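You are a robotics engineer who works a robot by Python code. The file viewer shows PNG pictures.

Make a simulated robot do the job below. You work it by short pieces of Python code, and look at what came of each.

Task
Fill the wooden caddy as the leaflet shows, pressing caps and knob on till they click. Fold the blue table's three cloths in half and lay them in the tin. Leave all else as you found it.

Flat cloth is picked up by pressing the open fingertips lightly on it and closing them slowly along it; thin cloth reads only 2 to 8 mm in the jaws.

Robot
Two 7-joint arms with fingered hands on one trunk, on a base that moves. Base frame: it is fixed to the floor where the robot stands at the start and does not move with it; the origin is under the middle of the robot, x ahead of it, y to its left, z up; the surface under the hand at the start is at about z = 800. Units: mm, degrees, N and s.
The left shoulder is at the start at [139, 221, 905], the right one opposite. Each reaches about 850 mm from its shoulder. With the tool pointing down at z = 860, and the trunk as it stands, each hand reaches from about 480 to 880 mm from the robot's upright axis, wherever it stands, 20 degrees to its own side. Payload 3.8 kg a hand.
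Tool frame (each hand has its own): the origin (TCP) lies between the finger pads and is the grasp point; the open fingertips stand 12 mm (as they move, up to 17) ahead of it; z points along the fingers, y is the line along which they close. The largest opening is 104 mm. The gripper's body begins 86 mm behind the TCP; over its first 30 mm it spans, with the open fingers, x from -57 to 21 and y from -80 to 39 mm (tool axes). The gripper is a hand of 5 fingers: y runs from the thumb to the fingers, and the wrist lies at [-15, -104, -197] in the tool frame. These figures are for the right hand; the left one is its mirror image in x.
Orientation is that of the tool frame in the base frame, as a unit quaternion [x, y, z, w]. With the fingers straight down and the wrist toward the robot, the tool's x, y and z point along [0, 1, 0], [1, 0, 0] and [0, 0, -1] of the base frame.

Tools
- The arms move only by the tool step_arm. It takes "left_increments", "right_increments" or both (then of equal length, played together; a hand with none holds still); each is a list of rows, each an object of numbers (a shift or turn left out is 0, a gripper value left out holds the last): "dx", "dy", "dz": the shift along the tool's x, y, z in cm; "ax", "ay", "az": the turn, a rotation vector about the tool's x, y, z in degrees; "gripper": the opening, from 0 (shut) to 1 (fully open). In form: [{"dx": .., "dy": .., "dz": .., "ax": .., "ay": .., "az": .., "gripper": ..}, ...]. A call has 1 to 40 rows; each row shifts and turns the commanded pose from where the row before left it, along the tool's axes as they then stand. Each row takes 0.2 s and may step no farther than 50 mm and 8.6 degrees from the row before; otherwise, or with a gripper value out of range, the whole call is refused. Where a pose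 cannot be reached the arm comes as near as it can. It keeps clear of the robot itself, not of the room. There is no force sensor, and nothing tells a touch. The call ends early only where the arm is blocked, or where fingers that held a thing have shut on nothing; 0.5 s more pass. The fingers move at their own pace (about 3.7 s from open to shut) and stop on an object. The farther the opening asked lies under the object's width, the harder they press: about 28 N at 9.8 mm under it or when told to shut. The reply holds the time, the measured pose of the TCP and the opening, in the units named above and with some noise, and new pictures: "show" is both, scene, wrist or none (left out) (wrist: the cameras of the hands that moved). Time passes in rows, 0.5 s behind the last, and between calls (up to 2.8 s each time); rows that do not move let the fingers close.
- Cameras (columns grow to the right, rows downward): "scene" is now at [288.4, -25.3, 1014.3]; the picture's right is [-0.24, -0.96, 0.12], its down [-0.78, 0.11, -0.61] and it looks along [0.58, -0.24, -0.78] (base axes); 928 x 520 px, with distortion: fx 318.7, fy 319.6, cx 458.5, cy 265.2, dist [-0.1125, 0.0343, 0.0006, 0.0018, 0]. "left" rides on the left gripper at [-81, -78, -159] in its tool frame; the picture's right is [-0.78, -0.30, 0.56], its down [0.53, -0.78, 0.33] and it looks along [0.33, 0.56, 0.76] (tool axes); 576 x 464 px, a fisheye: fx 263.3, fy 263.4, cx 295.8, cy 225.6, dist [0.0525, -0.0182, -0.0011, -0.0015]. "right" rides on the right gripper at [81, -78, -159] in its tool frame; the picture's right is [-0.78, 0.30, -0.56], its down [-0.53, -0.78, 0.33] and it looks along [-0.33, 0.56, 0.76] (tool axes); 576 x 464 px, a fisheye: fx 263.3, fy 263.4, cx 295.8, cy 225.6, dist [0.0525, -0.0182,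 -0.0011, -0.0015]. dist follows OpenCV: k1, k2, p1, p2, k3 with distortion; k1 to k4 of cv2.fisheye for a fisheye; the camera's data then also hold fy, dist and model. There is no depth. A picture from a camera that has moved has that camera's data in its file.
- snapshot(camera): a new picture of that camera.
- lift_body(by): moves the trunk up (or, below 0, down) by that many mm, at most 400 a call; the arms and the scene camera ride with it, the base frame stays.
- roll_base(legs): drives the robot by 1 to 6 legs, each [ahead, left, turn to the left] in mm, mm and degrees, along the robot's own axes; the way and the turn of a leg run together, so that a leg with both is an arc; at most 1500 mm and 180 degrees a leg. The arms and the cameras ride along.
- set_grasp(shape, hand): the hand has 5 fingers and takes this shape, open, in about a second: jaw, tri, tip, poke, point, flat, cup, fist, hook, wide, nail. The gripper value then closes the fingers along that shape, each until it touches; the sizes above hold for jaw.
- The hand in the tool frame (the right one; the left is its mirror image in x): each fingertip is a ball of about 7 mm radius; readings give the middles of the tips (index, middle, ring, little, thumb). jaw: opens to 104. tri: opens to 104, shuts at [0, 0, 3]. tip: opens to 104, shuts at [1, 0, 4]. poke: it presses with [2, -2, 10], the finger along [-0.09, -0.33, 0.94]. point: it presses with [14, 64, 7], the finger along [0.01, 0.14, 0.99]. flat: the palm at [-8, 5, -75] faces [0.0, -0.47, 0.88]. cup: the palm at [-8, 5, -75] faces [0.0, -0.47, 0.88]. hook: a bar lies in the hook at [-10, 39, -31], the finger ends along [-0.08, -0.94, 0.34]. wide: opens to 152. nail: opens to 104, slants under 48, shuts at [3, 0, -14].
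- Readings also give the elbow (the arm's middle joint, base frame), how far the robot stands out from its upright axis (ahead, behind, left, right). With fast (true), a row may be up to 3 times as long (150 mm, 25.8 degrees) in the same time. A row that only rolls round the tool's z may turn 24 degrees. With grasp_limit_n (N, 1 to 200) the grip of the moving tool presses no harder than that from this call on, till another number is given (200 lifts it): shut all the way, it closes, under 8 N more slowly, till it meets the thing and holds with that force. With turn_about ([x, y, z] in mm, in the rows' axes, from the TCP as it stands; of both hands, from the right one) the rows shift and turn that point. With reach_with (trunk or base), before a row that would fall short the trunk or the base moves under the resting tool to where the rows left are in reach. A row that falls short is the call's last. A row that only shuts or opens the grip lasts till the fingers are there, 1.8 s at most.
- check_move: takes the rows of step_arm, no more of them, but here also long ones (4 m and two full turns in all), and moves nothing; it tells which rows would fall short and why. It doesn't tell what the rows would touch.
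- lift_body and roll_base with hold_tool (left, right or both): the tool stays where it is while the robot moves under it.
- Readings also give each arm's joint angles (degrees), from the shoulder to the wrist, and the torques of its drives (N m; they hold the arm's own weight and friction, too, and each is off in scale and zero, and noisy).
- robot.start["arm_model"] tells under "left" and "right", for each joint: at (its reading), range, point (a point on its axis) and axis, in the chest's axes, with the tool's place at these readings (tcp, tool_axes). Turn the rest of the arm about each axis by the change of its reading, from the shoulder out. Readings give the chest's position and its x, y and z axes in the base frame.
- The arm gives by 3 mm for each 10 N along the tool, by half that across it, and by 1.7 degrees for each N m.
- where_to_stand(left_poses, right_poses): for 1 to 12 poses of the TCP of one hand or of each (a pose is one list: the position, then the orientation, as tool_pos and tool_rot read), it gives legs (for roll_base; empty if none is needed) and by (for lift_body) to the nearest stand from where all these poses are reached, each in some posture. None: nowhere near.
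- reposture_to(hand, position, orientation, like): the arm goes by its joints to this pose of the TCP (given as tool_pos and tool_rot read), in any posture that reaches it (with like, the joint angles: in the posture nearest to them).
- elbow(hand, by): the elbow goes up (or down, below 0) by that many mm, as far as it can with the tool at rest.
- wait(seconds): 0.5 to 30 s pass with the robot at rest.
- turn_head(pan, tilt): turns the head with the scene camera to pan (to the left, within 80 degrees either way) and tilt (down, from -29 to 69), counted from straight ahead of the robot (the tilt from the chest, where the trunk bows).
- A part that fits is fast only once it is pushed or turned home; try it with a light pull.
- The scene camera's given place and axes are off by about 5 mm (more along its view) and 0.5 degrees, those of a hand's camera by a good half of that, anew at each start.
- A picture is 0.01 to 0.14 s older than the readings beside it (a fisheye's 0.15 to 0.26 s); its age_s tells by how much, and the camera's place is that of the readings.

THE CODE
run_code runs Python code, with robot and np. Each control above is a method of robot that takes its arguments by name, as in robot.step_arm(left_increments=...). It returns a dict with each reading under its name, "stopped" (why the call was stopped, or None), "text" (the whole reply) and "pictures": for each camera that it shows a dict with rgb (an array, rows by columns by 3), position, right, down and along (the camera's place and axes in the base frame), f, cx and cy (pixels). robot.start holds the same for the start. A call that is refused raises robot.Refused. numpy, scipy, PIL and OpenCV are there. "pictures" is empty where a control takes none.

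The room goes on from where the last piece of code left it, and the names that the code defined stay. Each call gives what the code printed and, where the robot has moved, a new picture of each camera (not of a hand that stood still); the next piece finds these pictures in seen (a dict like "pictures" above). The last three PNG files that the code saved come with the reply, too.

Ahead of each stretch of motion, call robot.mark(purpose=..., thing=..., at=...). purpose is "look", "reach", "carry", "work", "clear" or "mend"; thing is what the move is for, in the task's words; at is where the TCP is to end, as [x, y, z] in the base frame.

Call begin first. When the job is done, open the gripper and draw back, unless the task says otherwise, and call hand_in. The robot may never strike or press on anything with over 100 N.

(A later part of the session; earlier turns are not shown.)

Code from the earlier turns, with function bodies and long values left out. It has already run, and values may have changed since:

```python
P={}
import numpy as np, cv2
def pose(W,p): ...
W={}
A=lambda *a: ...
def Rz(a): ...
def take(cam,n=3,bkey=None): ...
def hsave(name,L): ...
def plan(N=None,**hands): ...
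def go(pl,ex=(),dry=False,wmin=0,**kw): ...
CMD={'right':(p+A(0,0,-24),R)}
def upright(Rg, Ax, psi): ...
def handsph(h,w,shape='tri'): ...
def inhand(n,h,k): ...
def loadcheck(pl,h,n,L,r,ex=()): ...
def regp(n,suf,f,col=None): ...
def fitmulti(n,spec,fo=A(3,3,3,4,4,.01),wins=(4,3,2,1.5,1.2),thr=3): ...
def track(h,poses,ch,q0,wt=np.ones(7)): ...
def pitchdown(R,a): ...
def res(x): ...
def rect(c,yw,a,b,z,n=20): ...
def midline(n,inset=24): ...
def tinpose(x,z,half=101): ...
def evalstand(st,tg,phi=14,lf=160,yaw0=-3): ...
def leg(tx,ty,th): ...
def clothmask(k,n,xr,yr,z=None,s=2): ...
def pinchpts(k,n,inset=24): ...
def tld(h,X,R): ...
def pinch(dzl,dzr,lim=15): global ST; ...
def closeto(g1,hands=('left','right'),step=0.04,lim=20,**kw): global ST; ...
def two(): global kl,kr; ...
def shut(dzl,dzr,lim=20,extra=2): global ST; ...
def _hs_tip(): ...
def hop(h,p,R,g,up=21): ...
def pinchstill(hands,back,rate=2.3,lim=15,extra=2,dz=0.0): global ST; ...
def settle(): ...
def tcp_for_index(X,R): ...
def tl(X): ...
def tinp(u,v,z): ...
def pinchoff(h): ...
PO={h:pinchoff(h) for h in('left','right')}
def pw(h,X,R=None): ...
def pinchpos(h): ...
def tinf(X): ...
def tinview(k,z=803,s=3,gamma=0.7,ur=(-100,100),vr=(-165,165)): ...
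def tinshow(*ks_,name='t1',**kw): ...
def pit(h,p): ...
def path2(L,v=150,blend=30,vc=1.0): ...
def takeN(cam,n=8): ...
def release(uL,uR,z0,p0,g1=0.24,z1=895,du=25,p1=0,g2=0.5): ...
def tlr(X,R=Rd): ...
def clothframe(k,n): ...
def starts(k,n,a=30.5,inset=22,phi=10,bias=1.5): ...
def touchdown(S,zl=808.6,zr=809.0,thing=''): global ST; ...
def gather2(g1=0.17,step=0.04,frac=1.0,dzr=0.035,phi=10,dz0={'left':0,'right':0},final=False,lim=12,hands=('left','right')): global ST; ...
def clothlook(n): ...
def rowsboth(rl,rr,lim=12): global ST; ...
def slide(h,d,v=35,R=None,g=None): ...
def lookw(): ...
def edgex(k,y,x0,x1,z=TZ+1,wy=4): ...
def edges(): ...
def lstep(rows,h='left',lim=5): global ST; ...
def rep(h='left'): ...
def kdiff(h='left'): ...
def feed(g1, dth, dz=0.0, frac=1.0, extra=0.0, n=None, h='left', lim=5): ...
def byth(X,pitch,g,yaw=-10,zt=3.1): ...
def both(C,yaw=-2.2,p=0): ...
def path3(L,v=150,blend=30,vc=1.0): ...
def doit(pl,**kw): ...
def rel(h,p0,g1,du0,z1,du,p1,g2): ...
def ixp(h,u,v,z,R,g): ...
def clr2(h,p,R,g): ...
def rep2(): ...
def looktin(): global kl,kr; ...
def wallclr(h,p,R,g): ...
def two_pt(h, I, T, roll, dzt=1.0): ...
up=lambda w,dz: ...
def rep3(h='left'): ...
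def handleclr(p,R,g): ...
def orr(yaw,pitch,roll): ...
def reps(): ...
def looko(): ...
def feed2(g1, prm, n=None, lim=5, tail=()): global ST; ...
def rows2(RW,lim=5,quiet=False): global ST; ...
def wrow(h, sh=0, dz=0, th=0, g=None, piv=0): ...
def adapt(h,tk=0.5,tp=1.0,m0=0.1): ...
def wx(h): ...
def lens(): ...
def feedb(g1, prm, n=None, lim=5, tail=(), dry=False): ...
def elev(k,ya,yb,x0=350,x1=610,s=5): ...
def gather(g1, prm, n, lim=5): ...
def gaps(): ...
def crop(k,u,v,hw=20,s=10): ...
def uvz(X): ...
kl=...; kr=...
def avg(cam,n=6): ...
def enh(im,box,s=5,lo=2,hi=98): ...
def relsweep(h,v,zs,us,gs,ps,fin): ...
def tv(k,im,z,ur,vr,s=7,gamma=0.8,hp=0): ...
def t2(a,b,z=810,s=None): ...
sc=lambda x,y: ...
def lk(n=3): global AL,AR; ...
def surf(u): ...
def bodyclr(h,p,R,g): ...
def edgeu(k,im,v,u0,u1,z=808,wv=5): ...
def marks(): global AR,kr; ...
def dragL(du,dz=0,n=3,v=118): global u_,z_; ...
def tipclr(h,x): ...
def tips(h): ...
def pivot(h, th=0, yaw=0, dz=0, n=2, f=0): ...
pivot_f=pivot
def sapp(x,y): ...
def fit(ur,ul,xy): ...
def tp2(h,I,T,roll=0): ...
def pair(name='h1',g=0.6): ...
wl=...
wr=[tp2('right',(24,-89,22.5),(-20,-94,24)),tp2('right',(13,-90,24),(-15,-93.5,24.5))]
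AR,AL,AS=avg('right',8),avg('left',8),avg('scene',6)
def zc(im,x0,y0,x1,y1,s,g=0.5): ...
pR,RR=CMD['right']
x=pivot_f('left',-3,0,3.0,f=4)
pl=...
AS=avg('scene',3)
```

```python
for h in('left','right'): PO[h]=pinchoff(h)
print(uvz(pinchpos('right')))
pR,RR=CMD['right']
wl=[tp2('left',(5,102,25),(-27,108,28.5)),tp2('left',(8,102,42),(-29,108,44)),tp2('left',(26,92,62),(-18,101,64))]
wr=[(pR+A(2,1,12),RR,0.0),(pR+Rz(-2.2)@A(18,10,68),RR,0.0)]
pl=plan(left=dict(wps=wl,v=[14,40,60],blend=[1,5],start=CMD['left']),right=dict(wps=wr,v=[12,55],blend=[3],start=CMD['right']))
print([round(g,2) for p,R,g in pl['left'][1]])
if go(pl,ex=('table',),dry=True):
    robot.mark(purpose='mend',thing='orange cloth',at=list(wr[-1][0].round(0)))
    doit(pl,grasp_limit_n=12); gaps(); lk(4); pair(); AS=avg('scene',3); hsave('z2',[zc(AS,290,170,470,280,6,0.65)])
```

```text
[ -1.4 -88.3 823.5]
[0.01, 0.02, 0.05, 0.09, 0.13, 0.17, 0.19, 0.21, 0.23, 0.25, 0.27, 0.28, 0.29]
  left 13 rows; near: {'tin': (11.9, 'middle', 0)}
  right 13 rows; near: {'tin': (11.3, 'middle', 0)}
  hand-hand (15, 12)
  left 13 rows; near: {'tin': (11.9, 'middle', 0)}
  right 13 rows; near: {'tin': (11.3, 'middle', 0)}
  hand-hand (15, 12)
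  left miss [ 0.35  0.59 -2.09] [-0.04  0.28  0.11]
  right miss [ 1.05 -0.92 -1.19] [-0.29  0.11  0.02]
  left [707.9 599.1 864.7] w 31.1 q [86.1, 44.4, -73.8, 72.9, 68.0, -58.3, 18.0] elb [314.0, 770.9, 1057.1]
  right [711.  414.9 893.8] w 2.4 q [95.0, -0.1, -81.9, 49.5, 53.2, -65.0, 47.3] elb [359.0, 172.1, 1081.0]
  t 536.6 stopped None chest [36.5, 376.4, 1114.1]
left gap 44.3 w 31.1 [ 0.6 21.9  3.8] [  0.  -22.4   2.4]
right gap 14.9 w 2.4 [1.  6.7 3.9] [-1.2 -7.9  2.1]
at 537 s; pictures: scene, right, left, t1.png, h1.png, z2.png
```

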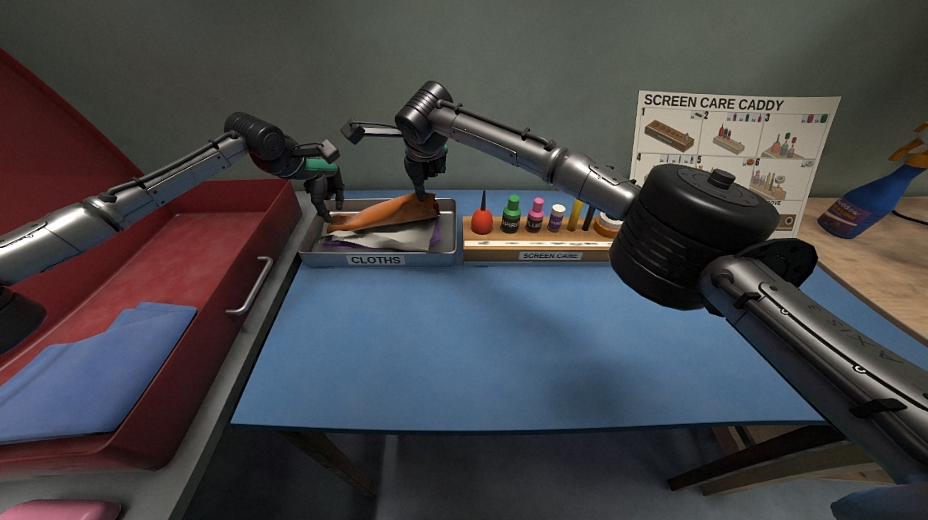

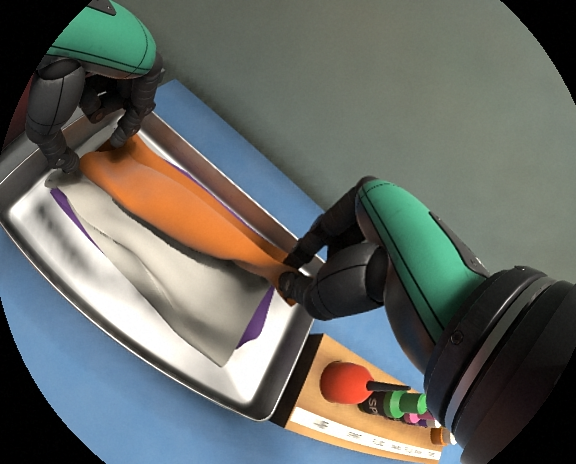

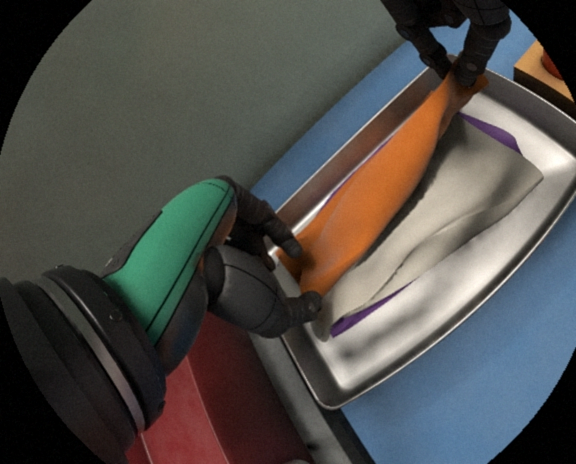

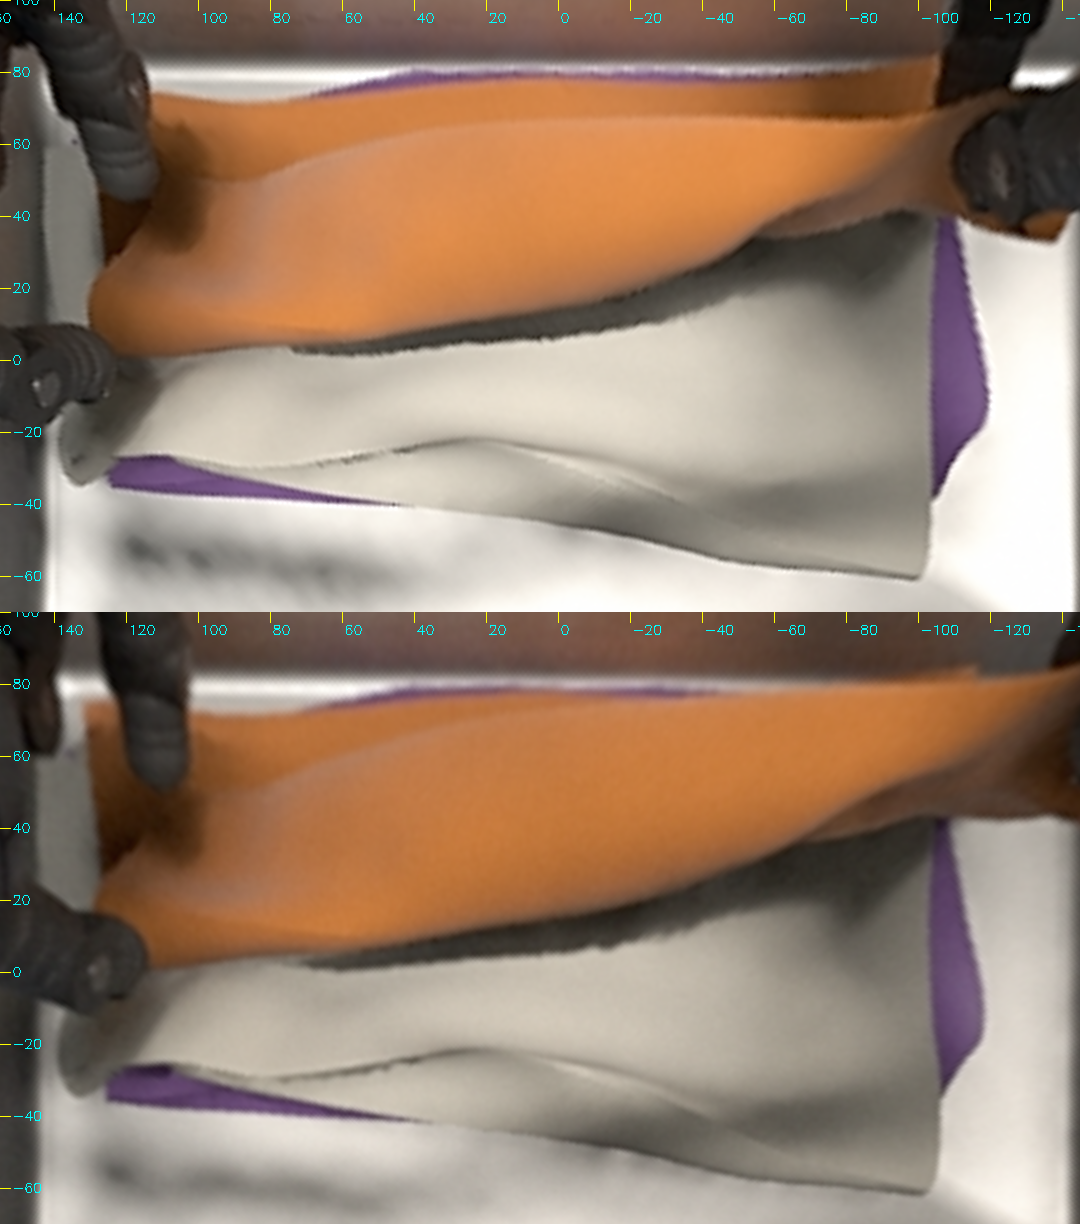

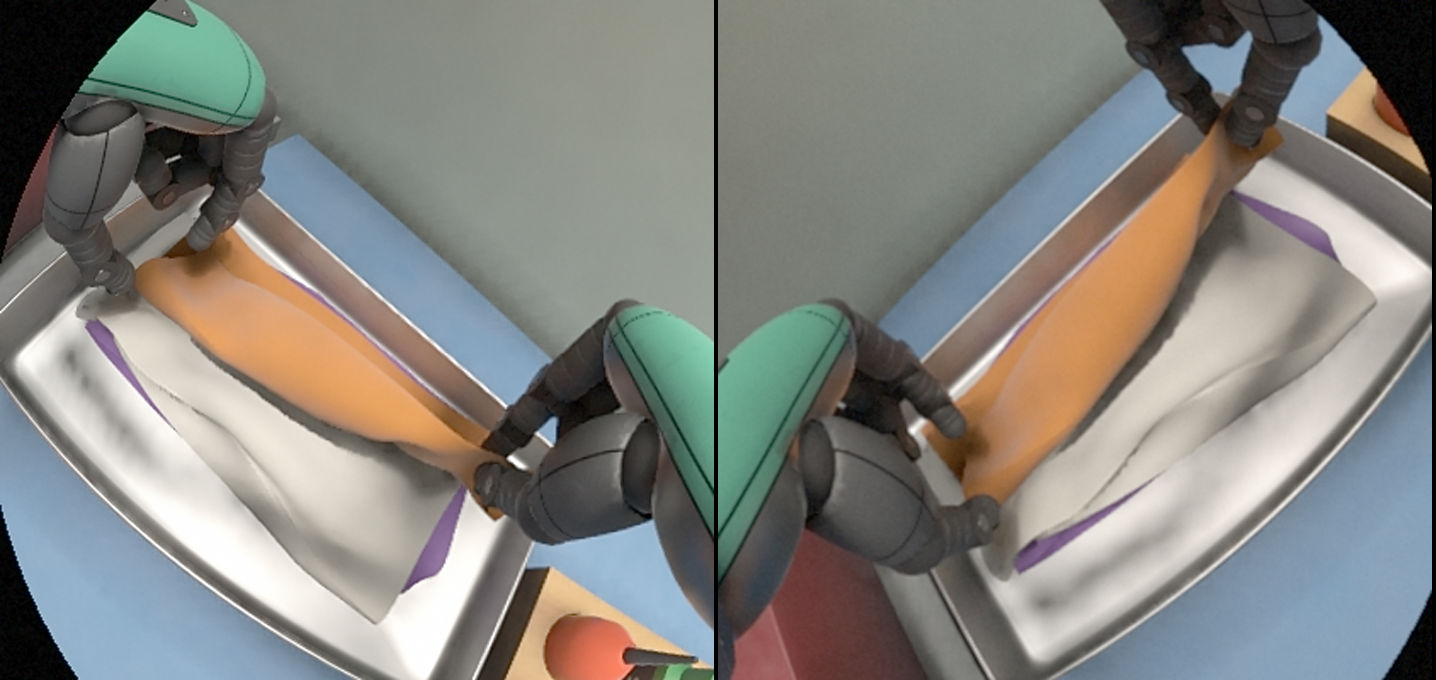

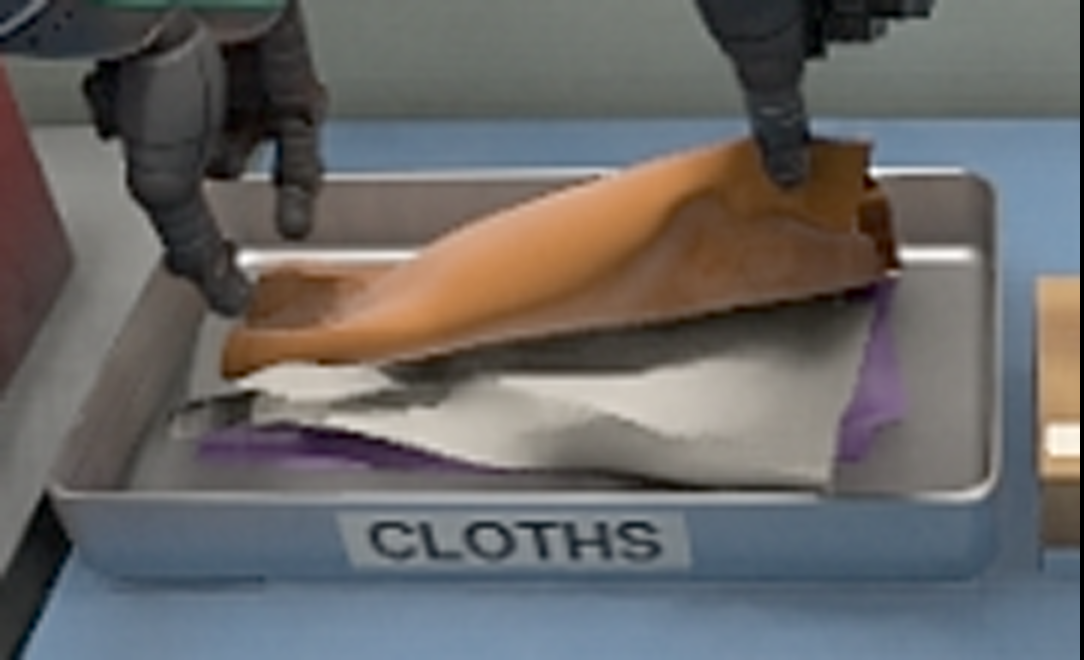

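```python
ks=take('scene'); W['e_'+ks]=W['e_S267'].copy()
qr,ql,qs=[pose(W,P[k]) for k in(kr,kl,ks)]
print([uvz(q['position']) for q in(qr,ql,qs)])
def tvs(k,im,z,ur,vr,s=5):
    o=tv(k,im,z,ur,vr,s,gamma=1.0).astype(np.float32); g=o.mean(2); b=cv2.GaussianBlur(g,(0,0),25); return np.clip(o*((g+1)/(b+1))[...,None]**1.5,0,255).astype(np.uint8)
hsave('z1',[tvs(kr,AR,808,(-40,140),(0,150),3.6),tvs(kl,AL,808,(-40,140),(0,150),3.6),tvs(ks,AS,808,(-40,140),(0,150),3.6)])
```

```text
[array([ -76.4,  -10.7, 1052.5]), array([ -85.5,   35.3, 1026.5]), array([-519.1, -151.5, 1240.8])]
at 537 s; pictures: z1.png
```

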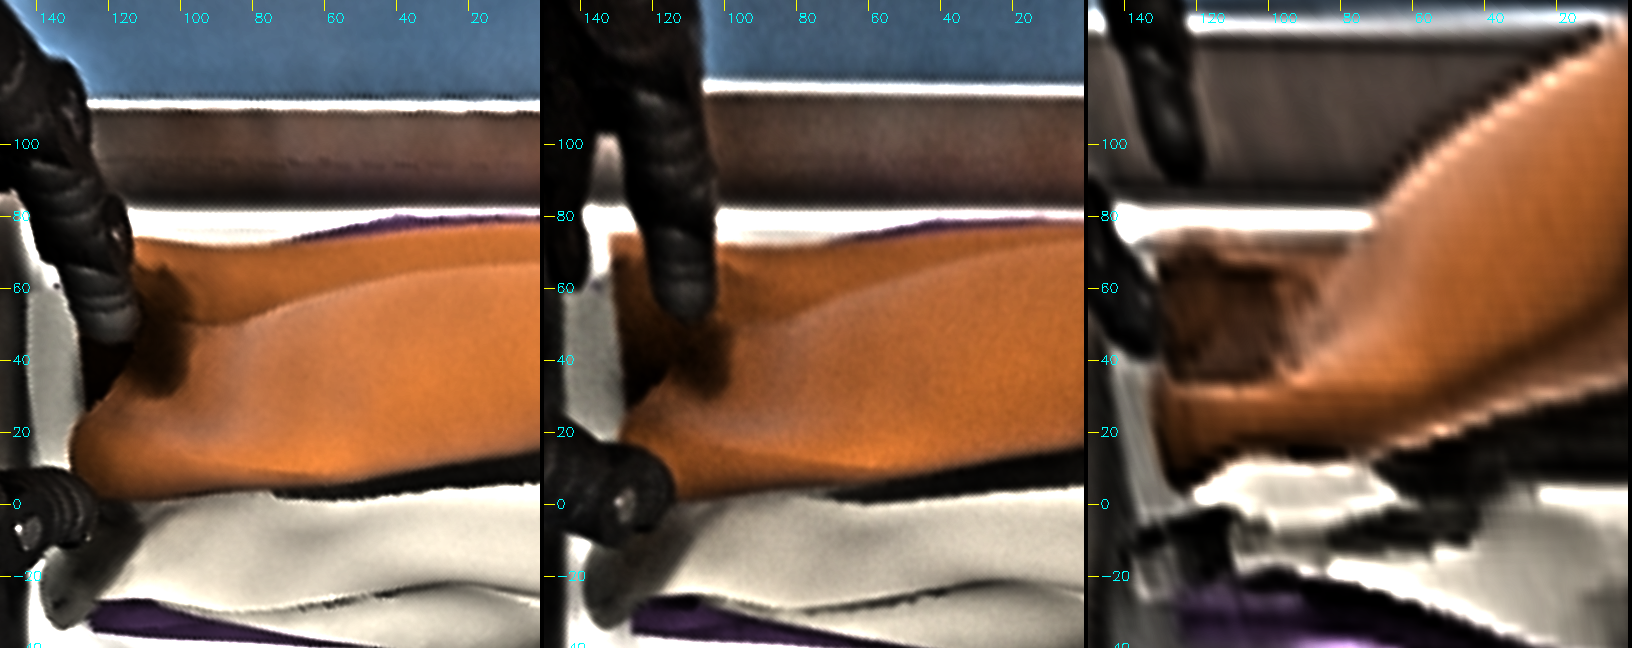

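```python
for ro in(0,6):
  for dv in(28,36):
    wl=[tp2('left',(54,54,58),(-8,54+dv-2,68),ro),tp2('left',(58,50,21),(-6,50+dv,37),ro),tp2('left',(38,56,21.5),(-6,56+dv*0.65,36),ro),tp2('left',(20,66,28),(-6,66+dv*0.36,36),ro)]
    print(ro,dv,[wallclr('left',*x) for x in wl])
    pl=plan(left=dict(wps=wl,v=[70,55,28,28],blend=[8,2,3],start=CMD['left'])); print(go(pl,ex=('table',),dry=True))
```

```text
0 28 [{}, {'back': (11.6, 'index')}, {}, {}]
  left 17 rows; near: {'tin': (4.6, 'middle', 8)}
  hand-hand (0, 4)
True
0 36 [{}, {'back': (12.7, 'index')}, {}, {}]
  left 18 rows; near: {'tin': (3.2, 'middle', 8)}
  hand-hand (9, 4)
True
6 28 [{}, {'back': (12.6, 'index')}, {}, {}]
  left 17 rows; near: {'tin': (5.5, 'middle', 8)}
  hand-hand (-7, 4)
True
6 36 [{}, {'back': (13.8, 'index')}, {}, {}]
  left 18 rows; near: {'tin': (4.5, 'middle', 8)}
  hand-hand (2, 5)
True
at 537 s; pictures: scene
```

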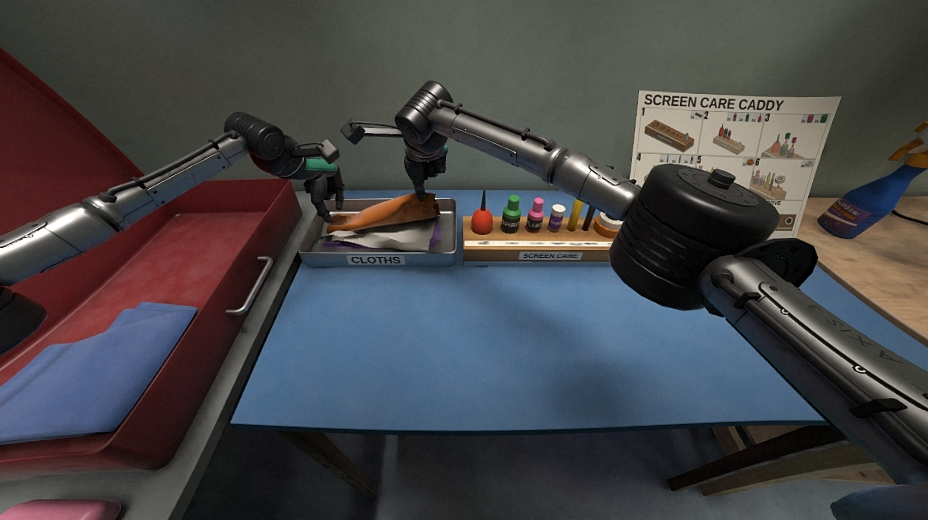

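```python
PO['right']=pinchoff('right'); print(uvz(pinchpos('right')))
pR,RR=CMD['right']; RR2=Rz(14)@RR
xr=(pw('right',tinp(12,-74,912),RR2),RR2,0.0)
dv=35
wl=[tp2('left',(56,72,52),(-8,72+dv-6,64)),tp2('left',(60,58,21),(-6,58+dv,37)),tp2('left',(38,61,21.5),(-6,61+dv*0.65,36)),tp2('left',(20,68,28),(-6,68+dv*0.36,36))]
print([wallclr('left',*x) for x in wl])
pl=plan(left=dict(wps=wl[:2],v=[70,50],blend=[8],start=CMD['left']),right=dict(wps=[xr],v=50,start=CMD['right'])); print(go(pl,ex=('table',),dry=True))
pl2=plan(left=dict(wps=wl,v=[70,50,28,28],blend=[8,2,3],start=CMD['left']),right=dict(wps=[xr,(xr[0]+A(0,0,0.5),RR2,0.0)],v=[50,0.3],blend=[0.1],start=CMD['right'])); print(go(pl2,ex=('table',),dry=True))
print([round(g,2) for p,R,g in pl2['left'][1]]); print([p.round(0) for p,R,g in pl2['right'][1][::3]])
```

```text
[ 17.9 -82.8 889.9]
[{}, {'back': (10.7, 'index')}, {}, {}]
  left 10 rows; near: {'tin': (0.8, 'middle', 9)}
  right 10 rows; near: {}
  hand-hand (15, 0)
True
  left 18 rows; near: {'tin': (1.7, 'middle', 8)}
  right 18 rows; near: {}
  hand-hand (16, 0)
True
[0.3, 0.33, 0.38, 0.44, 0.5, 0.55, 0.56, 0.58, 0.59, 0.53, 0.47, 0.41, 0.35, 0.3, 0.24, 0.19, 0.15, 0.14]
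[array([710., 416., 896.]), array([706., 421., 910.]), array([705., 423., 916.]), array([705., 423., 916.]), array([705., 423., 916.]), array([705., 423., 916.])]
at 537 s; pictures: scene
```

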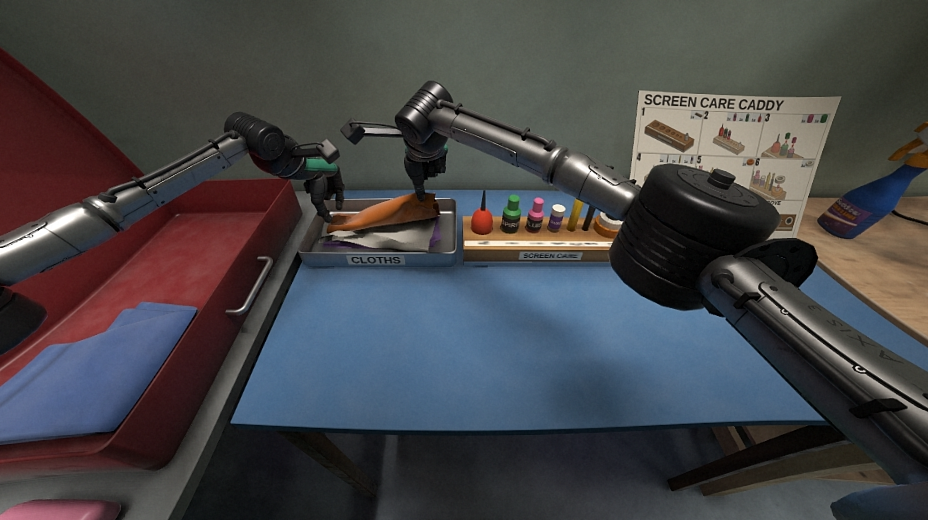

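```python
robot.mark(purpose='mend',thing='orange cloth',at=list(wl[1][0].round(0)))
doit(pl,grasp_limit_n=12); gaps(); print(tips('left')); lk(3); pair(); AS=avg('scene',3); hsave('z2',[zc(AS,290,160,470,280,6,0.65)])
```

```text
left 10 rows; near: {'tin': (0.8, 'middle', 9)}
  right 10 rows; near: {}
  hand-hand (15, 0)
  left miss [ 0.32  0.72 -1.51] [-0.14  0.15  0.09]
  right miss [ 0.49 -0.37 -0.79] [-0.08 -0.07  0.04]
  left [731.5 576.5 831.1] w 59.8 q [88.4, 24.6, -71.6, 39.3, 80.0, -64.9, -16.4] elb [360.1, 681.2, 1057.0]
  right [705.7 422.9 915.1] w 2.4 q [95.2, 2.4, -77.9, 51.6, 59.7, -62.1, 30.6] elb [359.0, 159.0, 1083.8]
  t 539.5 stopped None chest [36.5, 376.3, 1114.1]
left gap 75.5 w 59.8 [ 0.2 36.7  3.9] [ -0.8 -38.8   3.6]
right gap 14.0 w 2.4 [1.  6.7 3.9] [-1.1 -7.   2.1]
[array([59.7 , 59.3 , 19.84]), array([-6.1 , 93.  , 35.04])]
at 545 s; pictures: scene, right, left, t1.png, h1.png, z2.png
```

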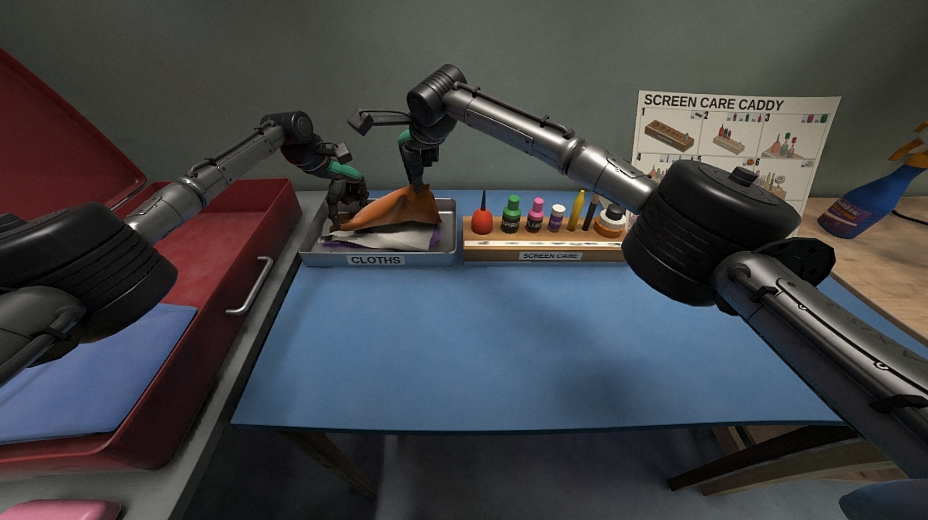

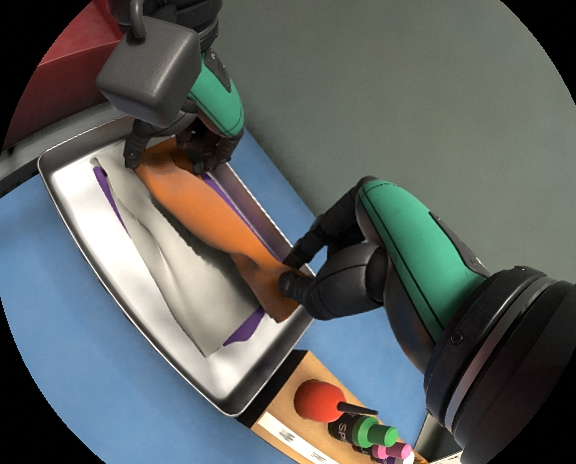

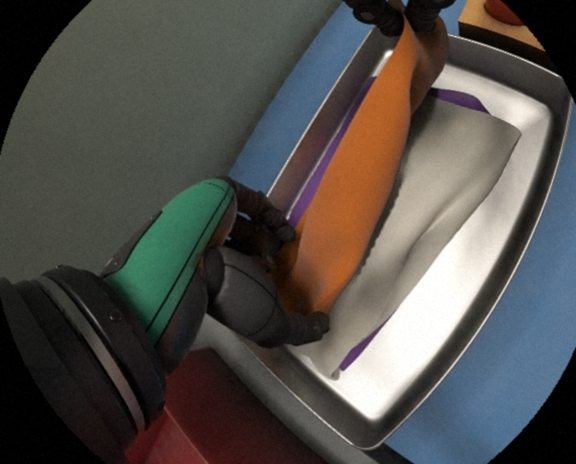

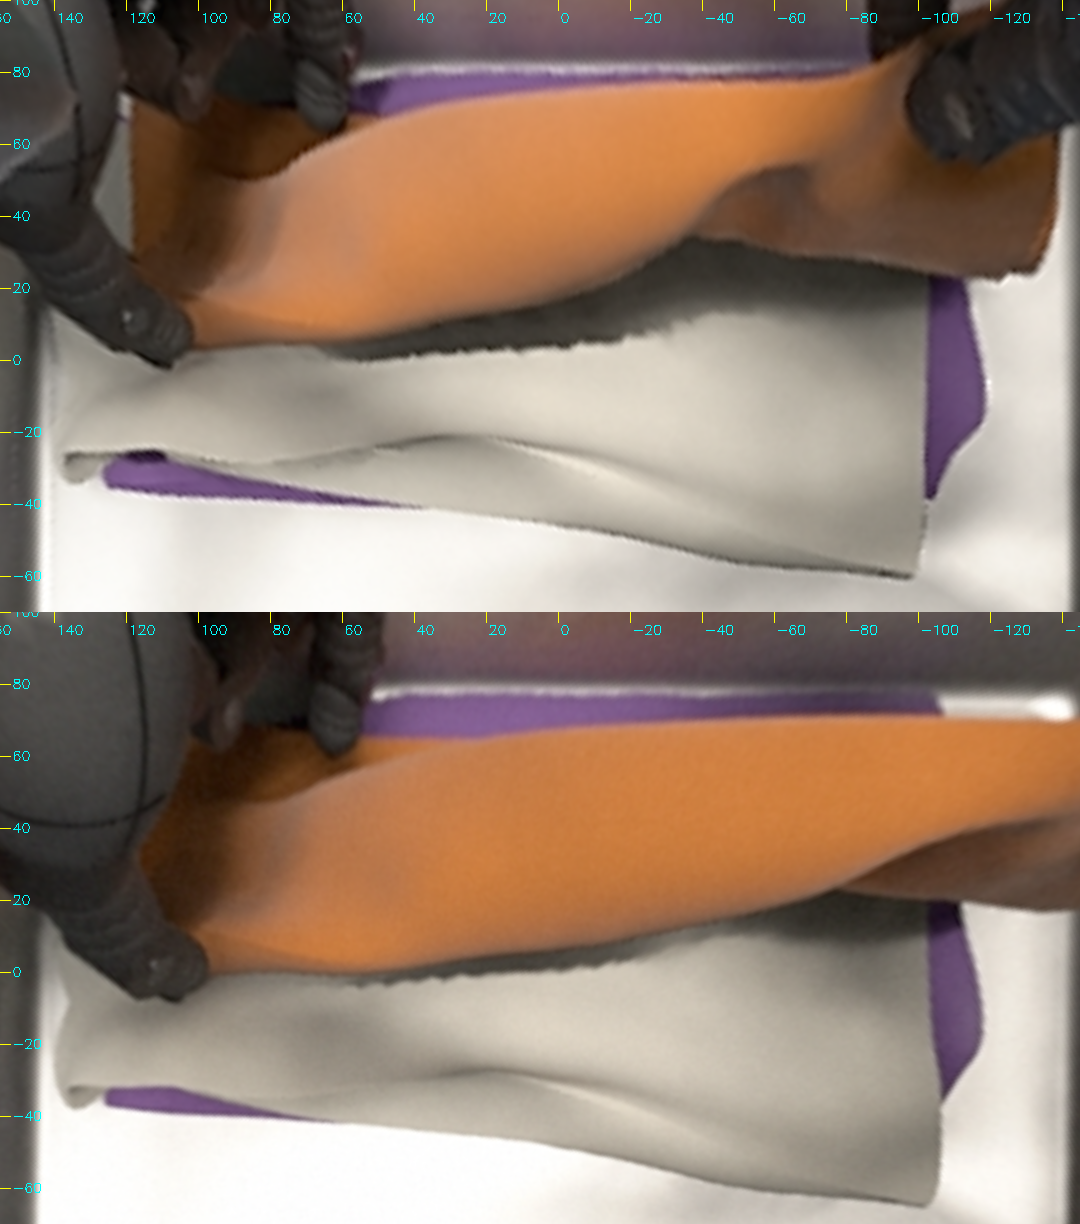

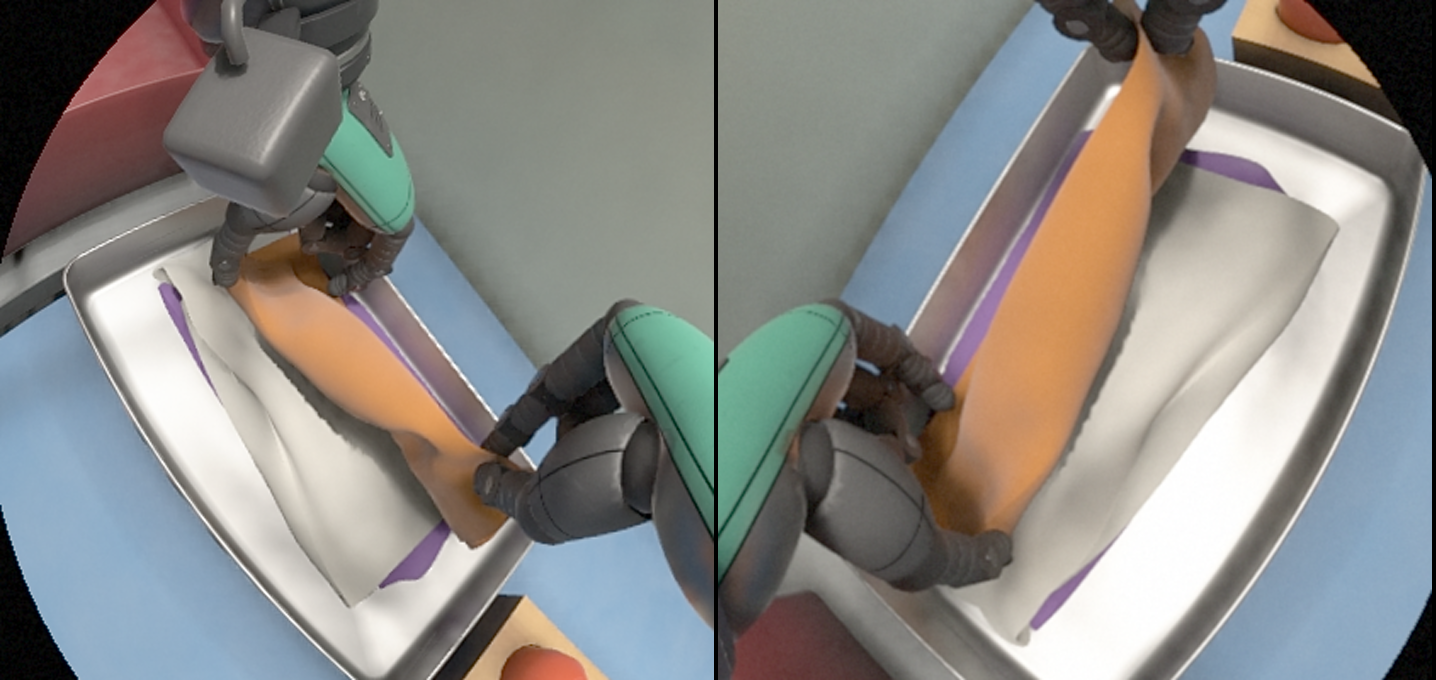

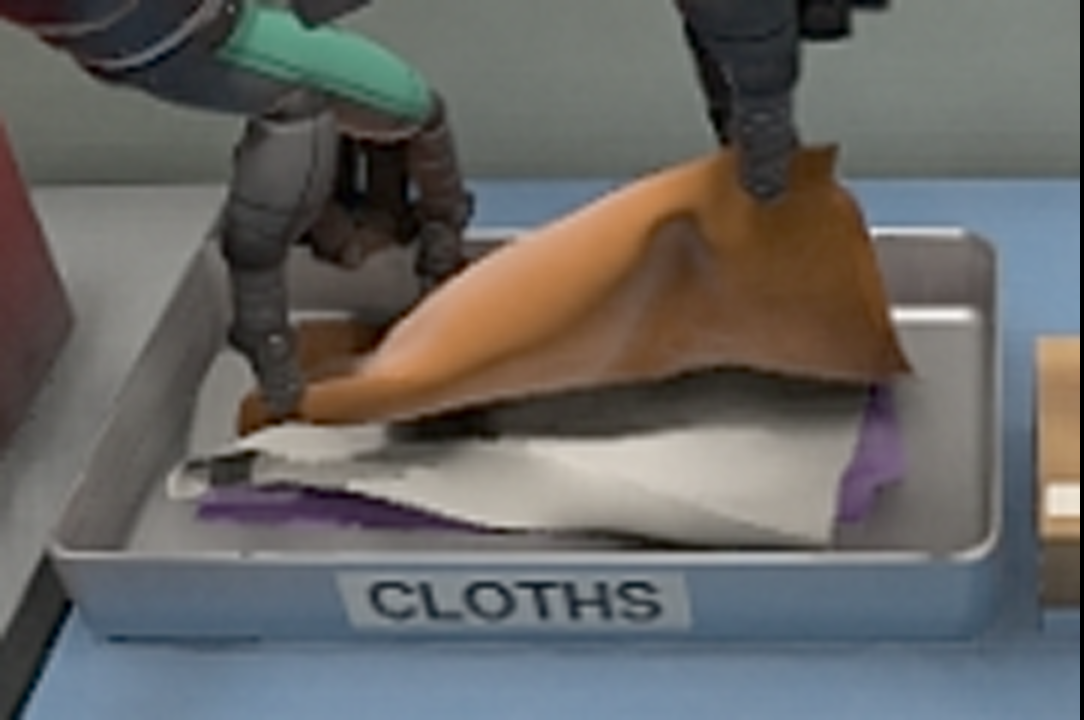

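```python
wl=[tp2('left',(39,58,21.5),(-6,81,35.5)),tp2('left',(21,64,29),(-6,77,36))]
pl=plan(left=dict(wps=wl,v=[16,16],blend=[3],start=CMD['left'])); print([round(g,2) for p,R,g in pl['left'][1]])
if go(pl,ex=('table',),dry=True):
    doit(pl,grasp_limit_n=5); gaps(); print(tips('left')); lk(3); pair(); AS=avg('scene',3); hsave('z2',[zc(AS,290,160,470,280,6,0.65)])
```

```text
[0.58, 0.55, 0.49, 0.43, 0.37, 0.31, 0.25, 0.2, 0.16, 0.15]
  left 10 rows; near: {'tin': (1.7, 'middle', 0)}
  hand-hand (49, 9)
  left 10 rows; near: {'tin': (1.7, 'middle', 0)}
  hand-hand (49, 9)
  left miss [ 0.53  0.88 -1.95] [-0.09  0.16 -0.13]
  left [711.8 572.6 834.2] w 16.4 q [88.1, 31.4, -75.4, 52.6, 79.7, -64.2, -6.6] elb [348.1, 713.0, 1056.8]
  t 550.6 stopped None chest [36.3, 376.4, 1114.5]
left gap 24.0 w 16.4 [-1.5 10.1  2.6] [ -1.2 -13.9   2. ]
right gap 14.8 w 2.4 [2.7 7.2 3.5] [-1.1 -7.   2.1]
[array([16.8 , 65.4 , 29.44]), array([-4.1 , 75.9 , 34.74])]
at 556 s; pictures: scene, left, t1.png, h1.png, z2.png
```

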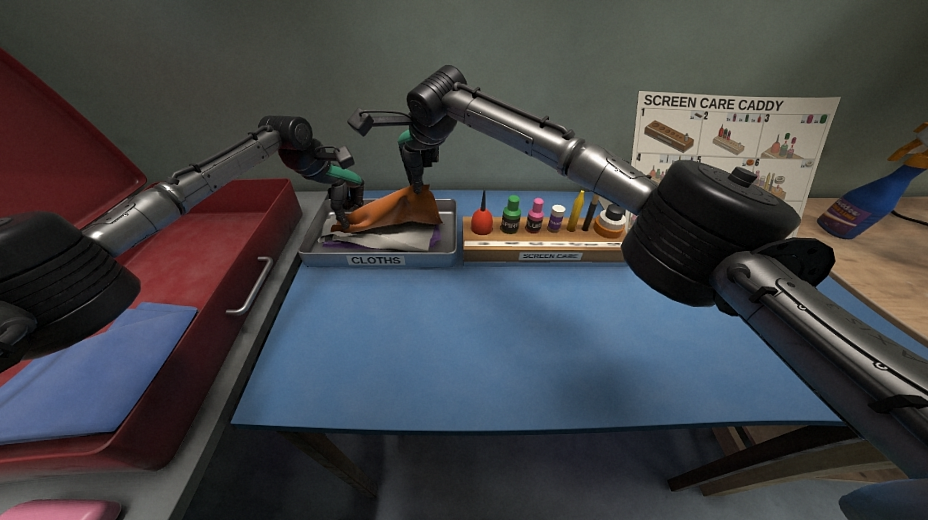

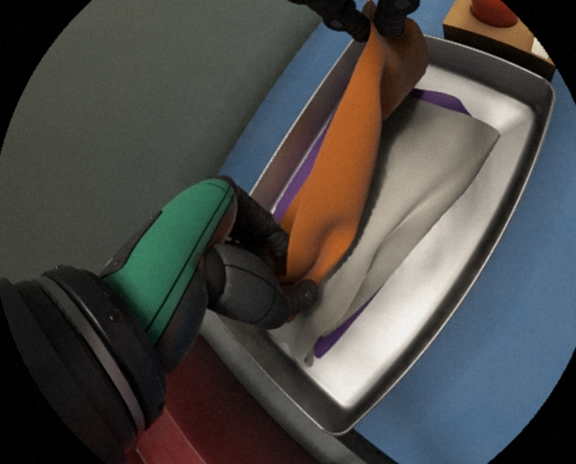

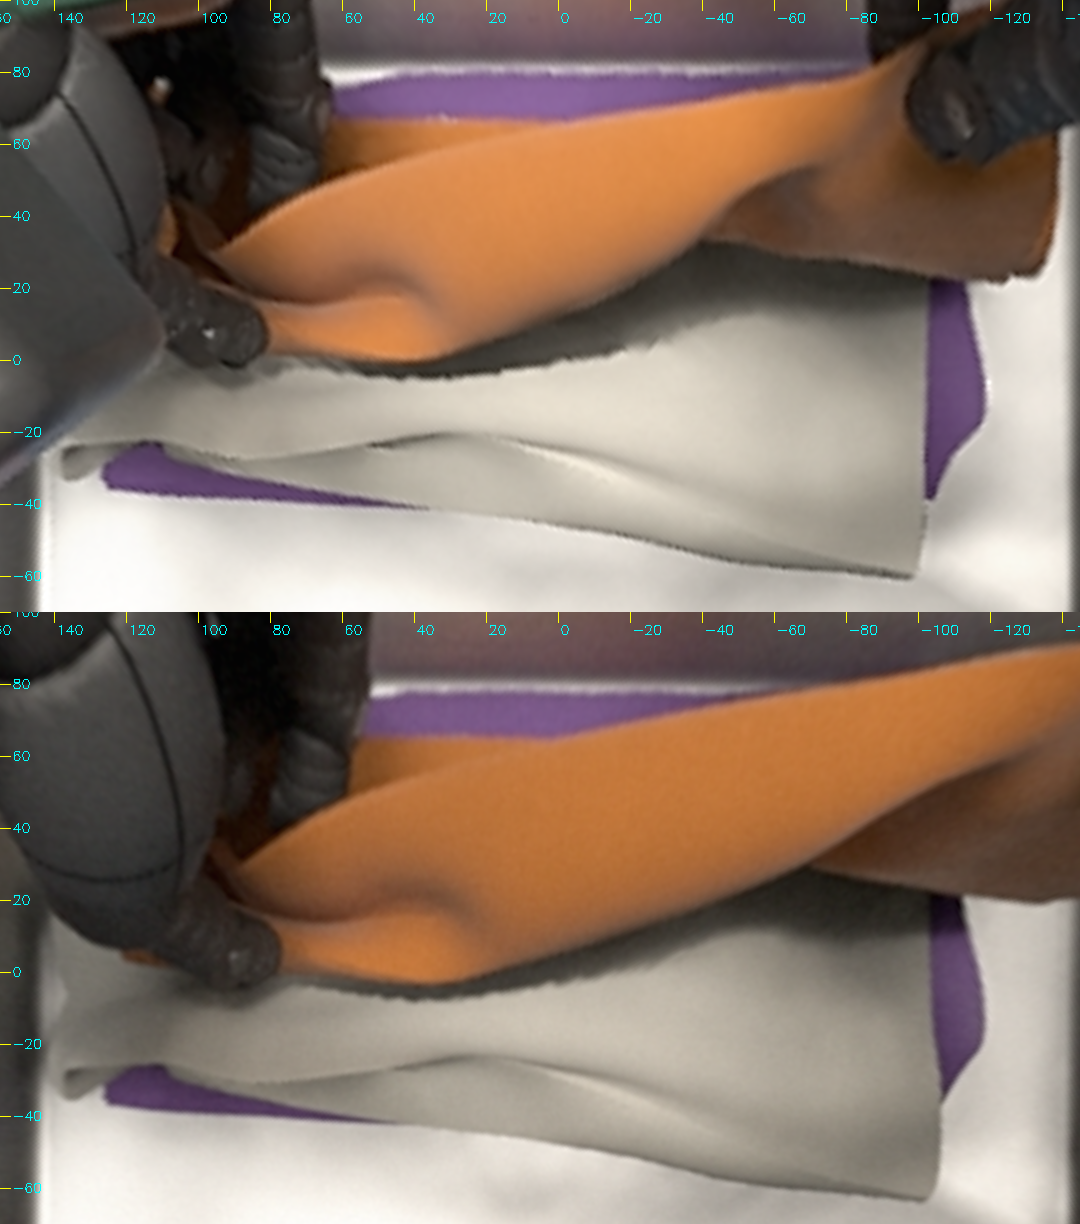

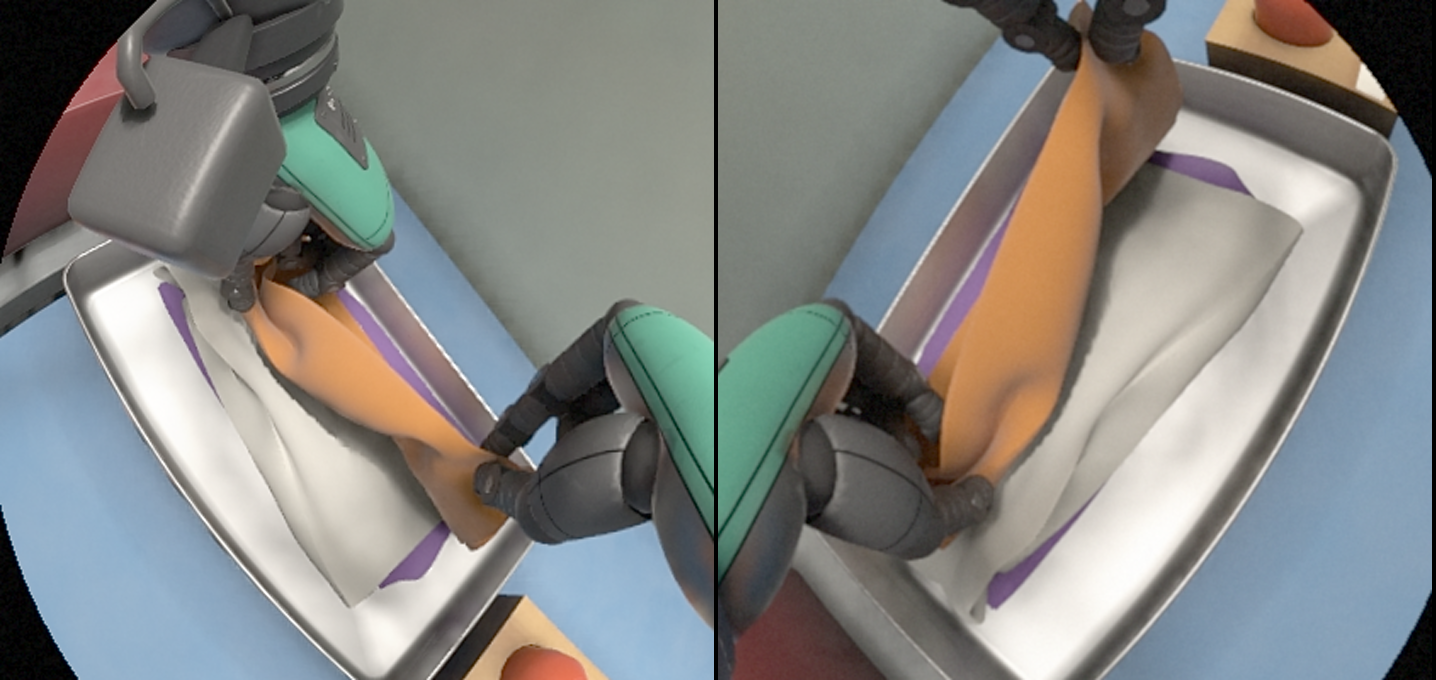

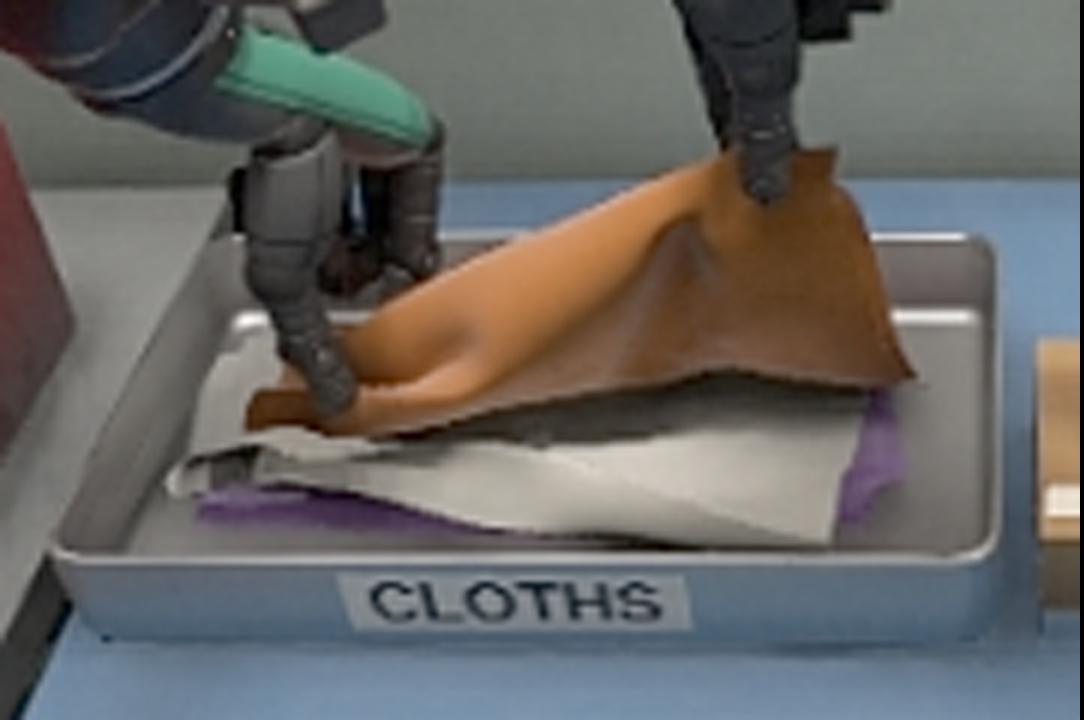

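```python
x=tp2('left',(14,73,32),(-3,80.5,35.5)); print(x[2])
pl=plan(N=4,left=dict(wps=[x],v=12,start=CMD['left'])); doit(pl,grasp_limit_n=5); gaps()
rows2({'left':[{'gripper':0.0},{'gripper':0.0}]},lim=12,quiet=True); print(tips('left')); gaps(); lk(3); pair()
```

```text
0.034055052438728306
  left 4 rows; near: {'tin': (17.0, 'index', 3)}
  hand-hand (49, 0)
  left miss [ 0.72  0.9  -1.29] [-0.18  0.27  0.22]
  left [709.8 579.2 836.2] w 5.2 q [86.6, 36.2, -74.9, 59.7, 77.9, -60.6, -1.8] elb [336.0, 734.8, 1053.3]
  t 560.1 stopped None chest [36.3, 376.4, 1114.5]
left gap 14.9 w 5.2 [-1.9  4.9  3.7] [-0.1 -9.9  2.9]
right gap 14.8 w 2.4 [2.7 7.2 3.5] [-1.1 -7.   2.1]
[array([10.1 , 72.7 , 32.84]), array([-2.8 , 80.8 , 33.64])]
left gap 15.2 w 3.1 [-2.7  5.1  2.4] [-0.5 -9.9  3.6]
right gap 14.8 w 2.4 [2.7 7.2 3.5] [-1.1 -7.   2.1]
at 565 s; pictures: scene, left, t1.png, h1.png
```

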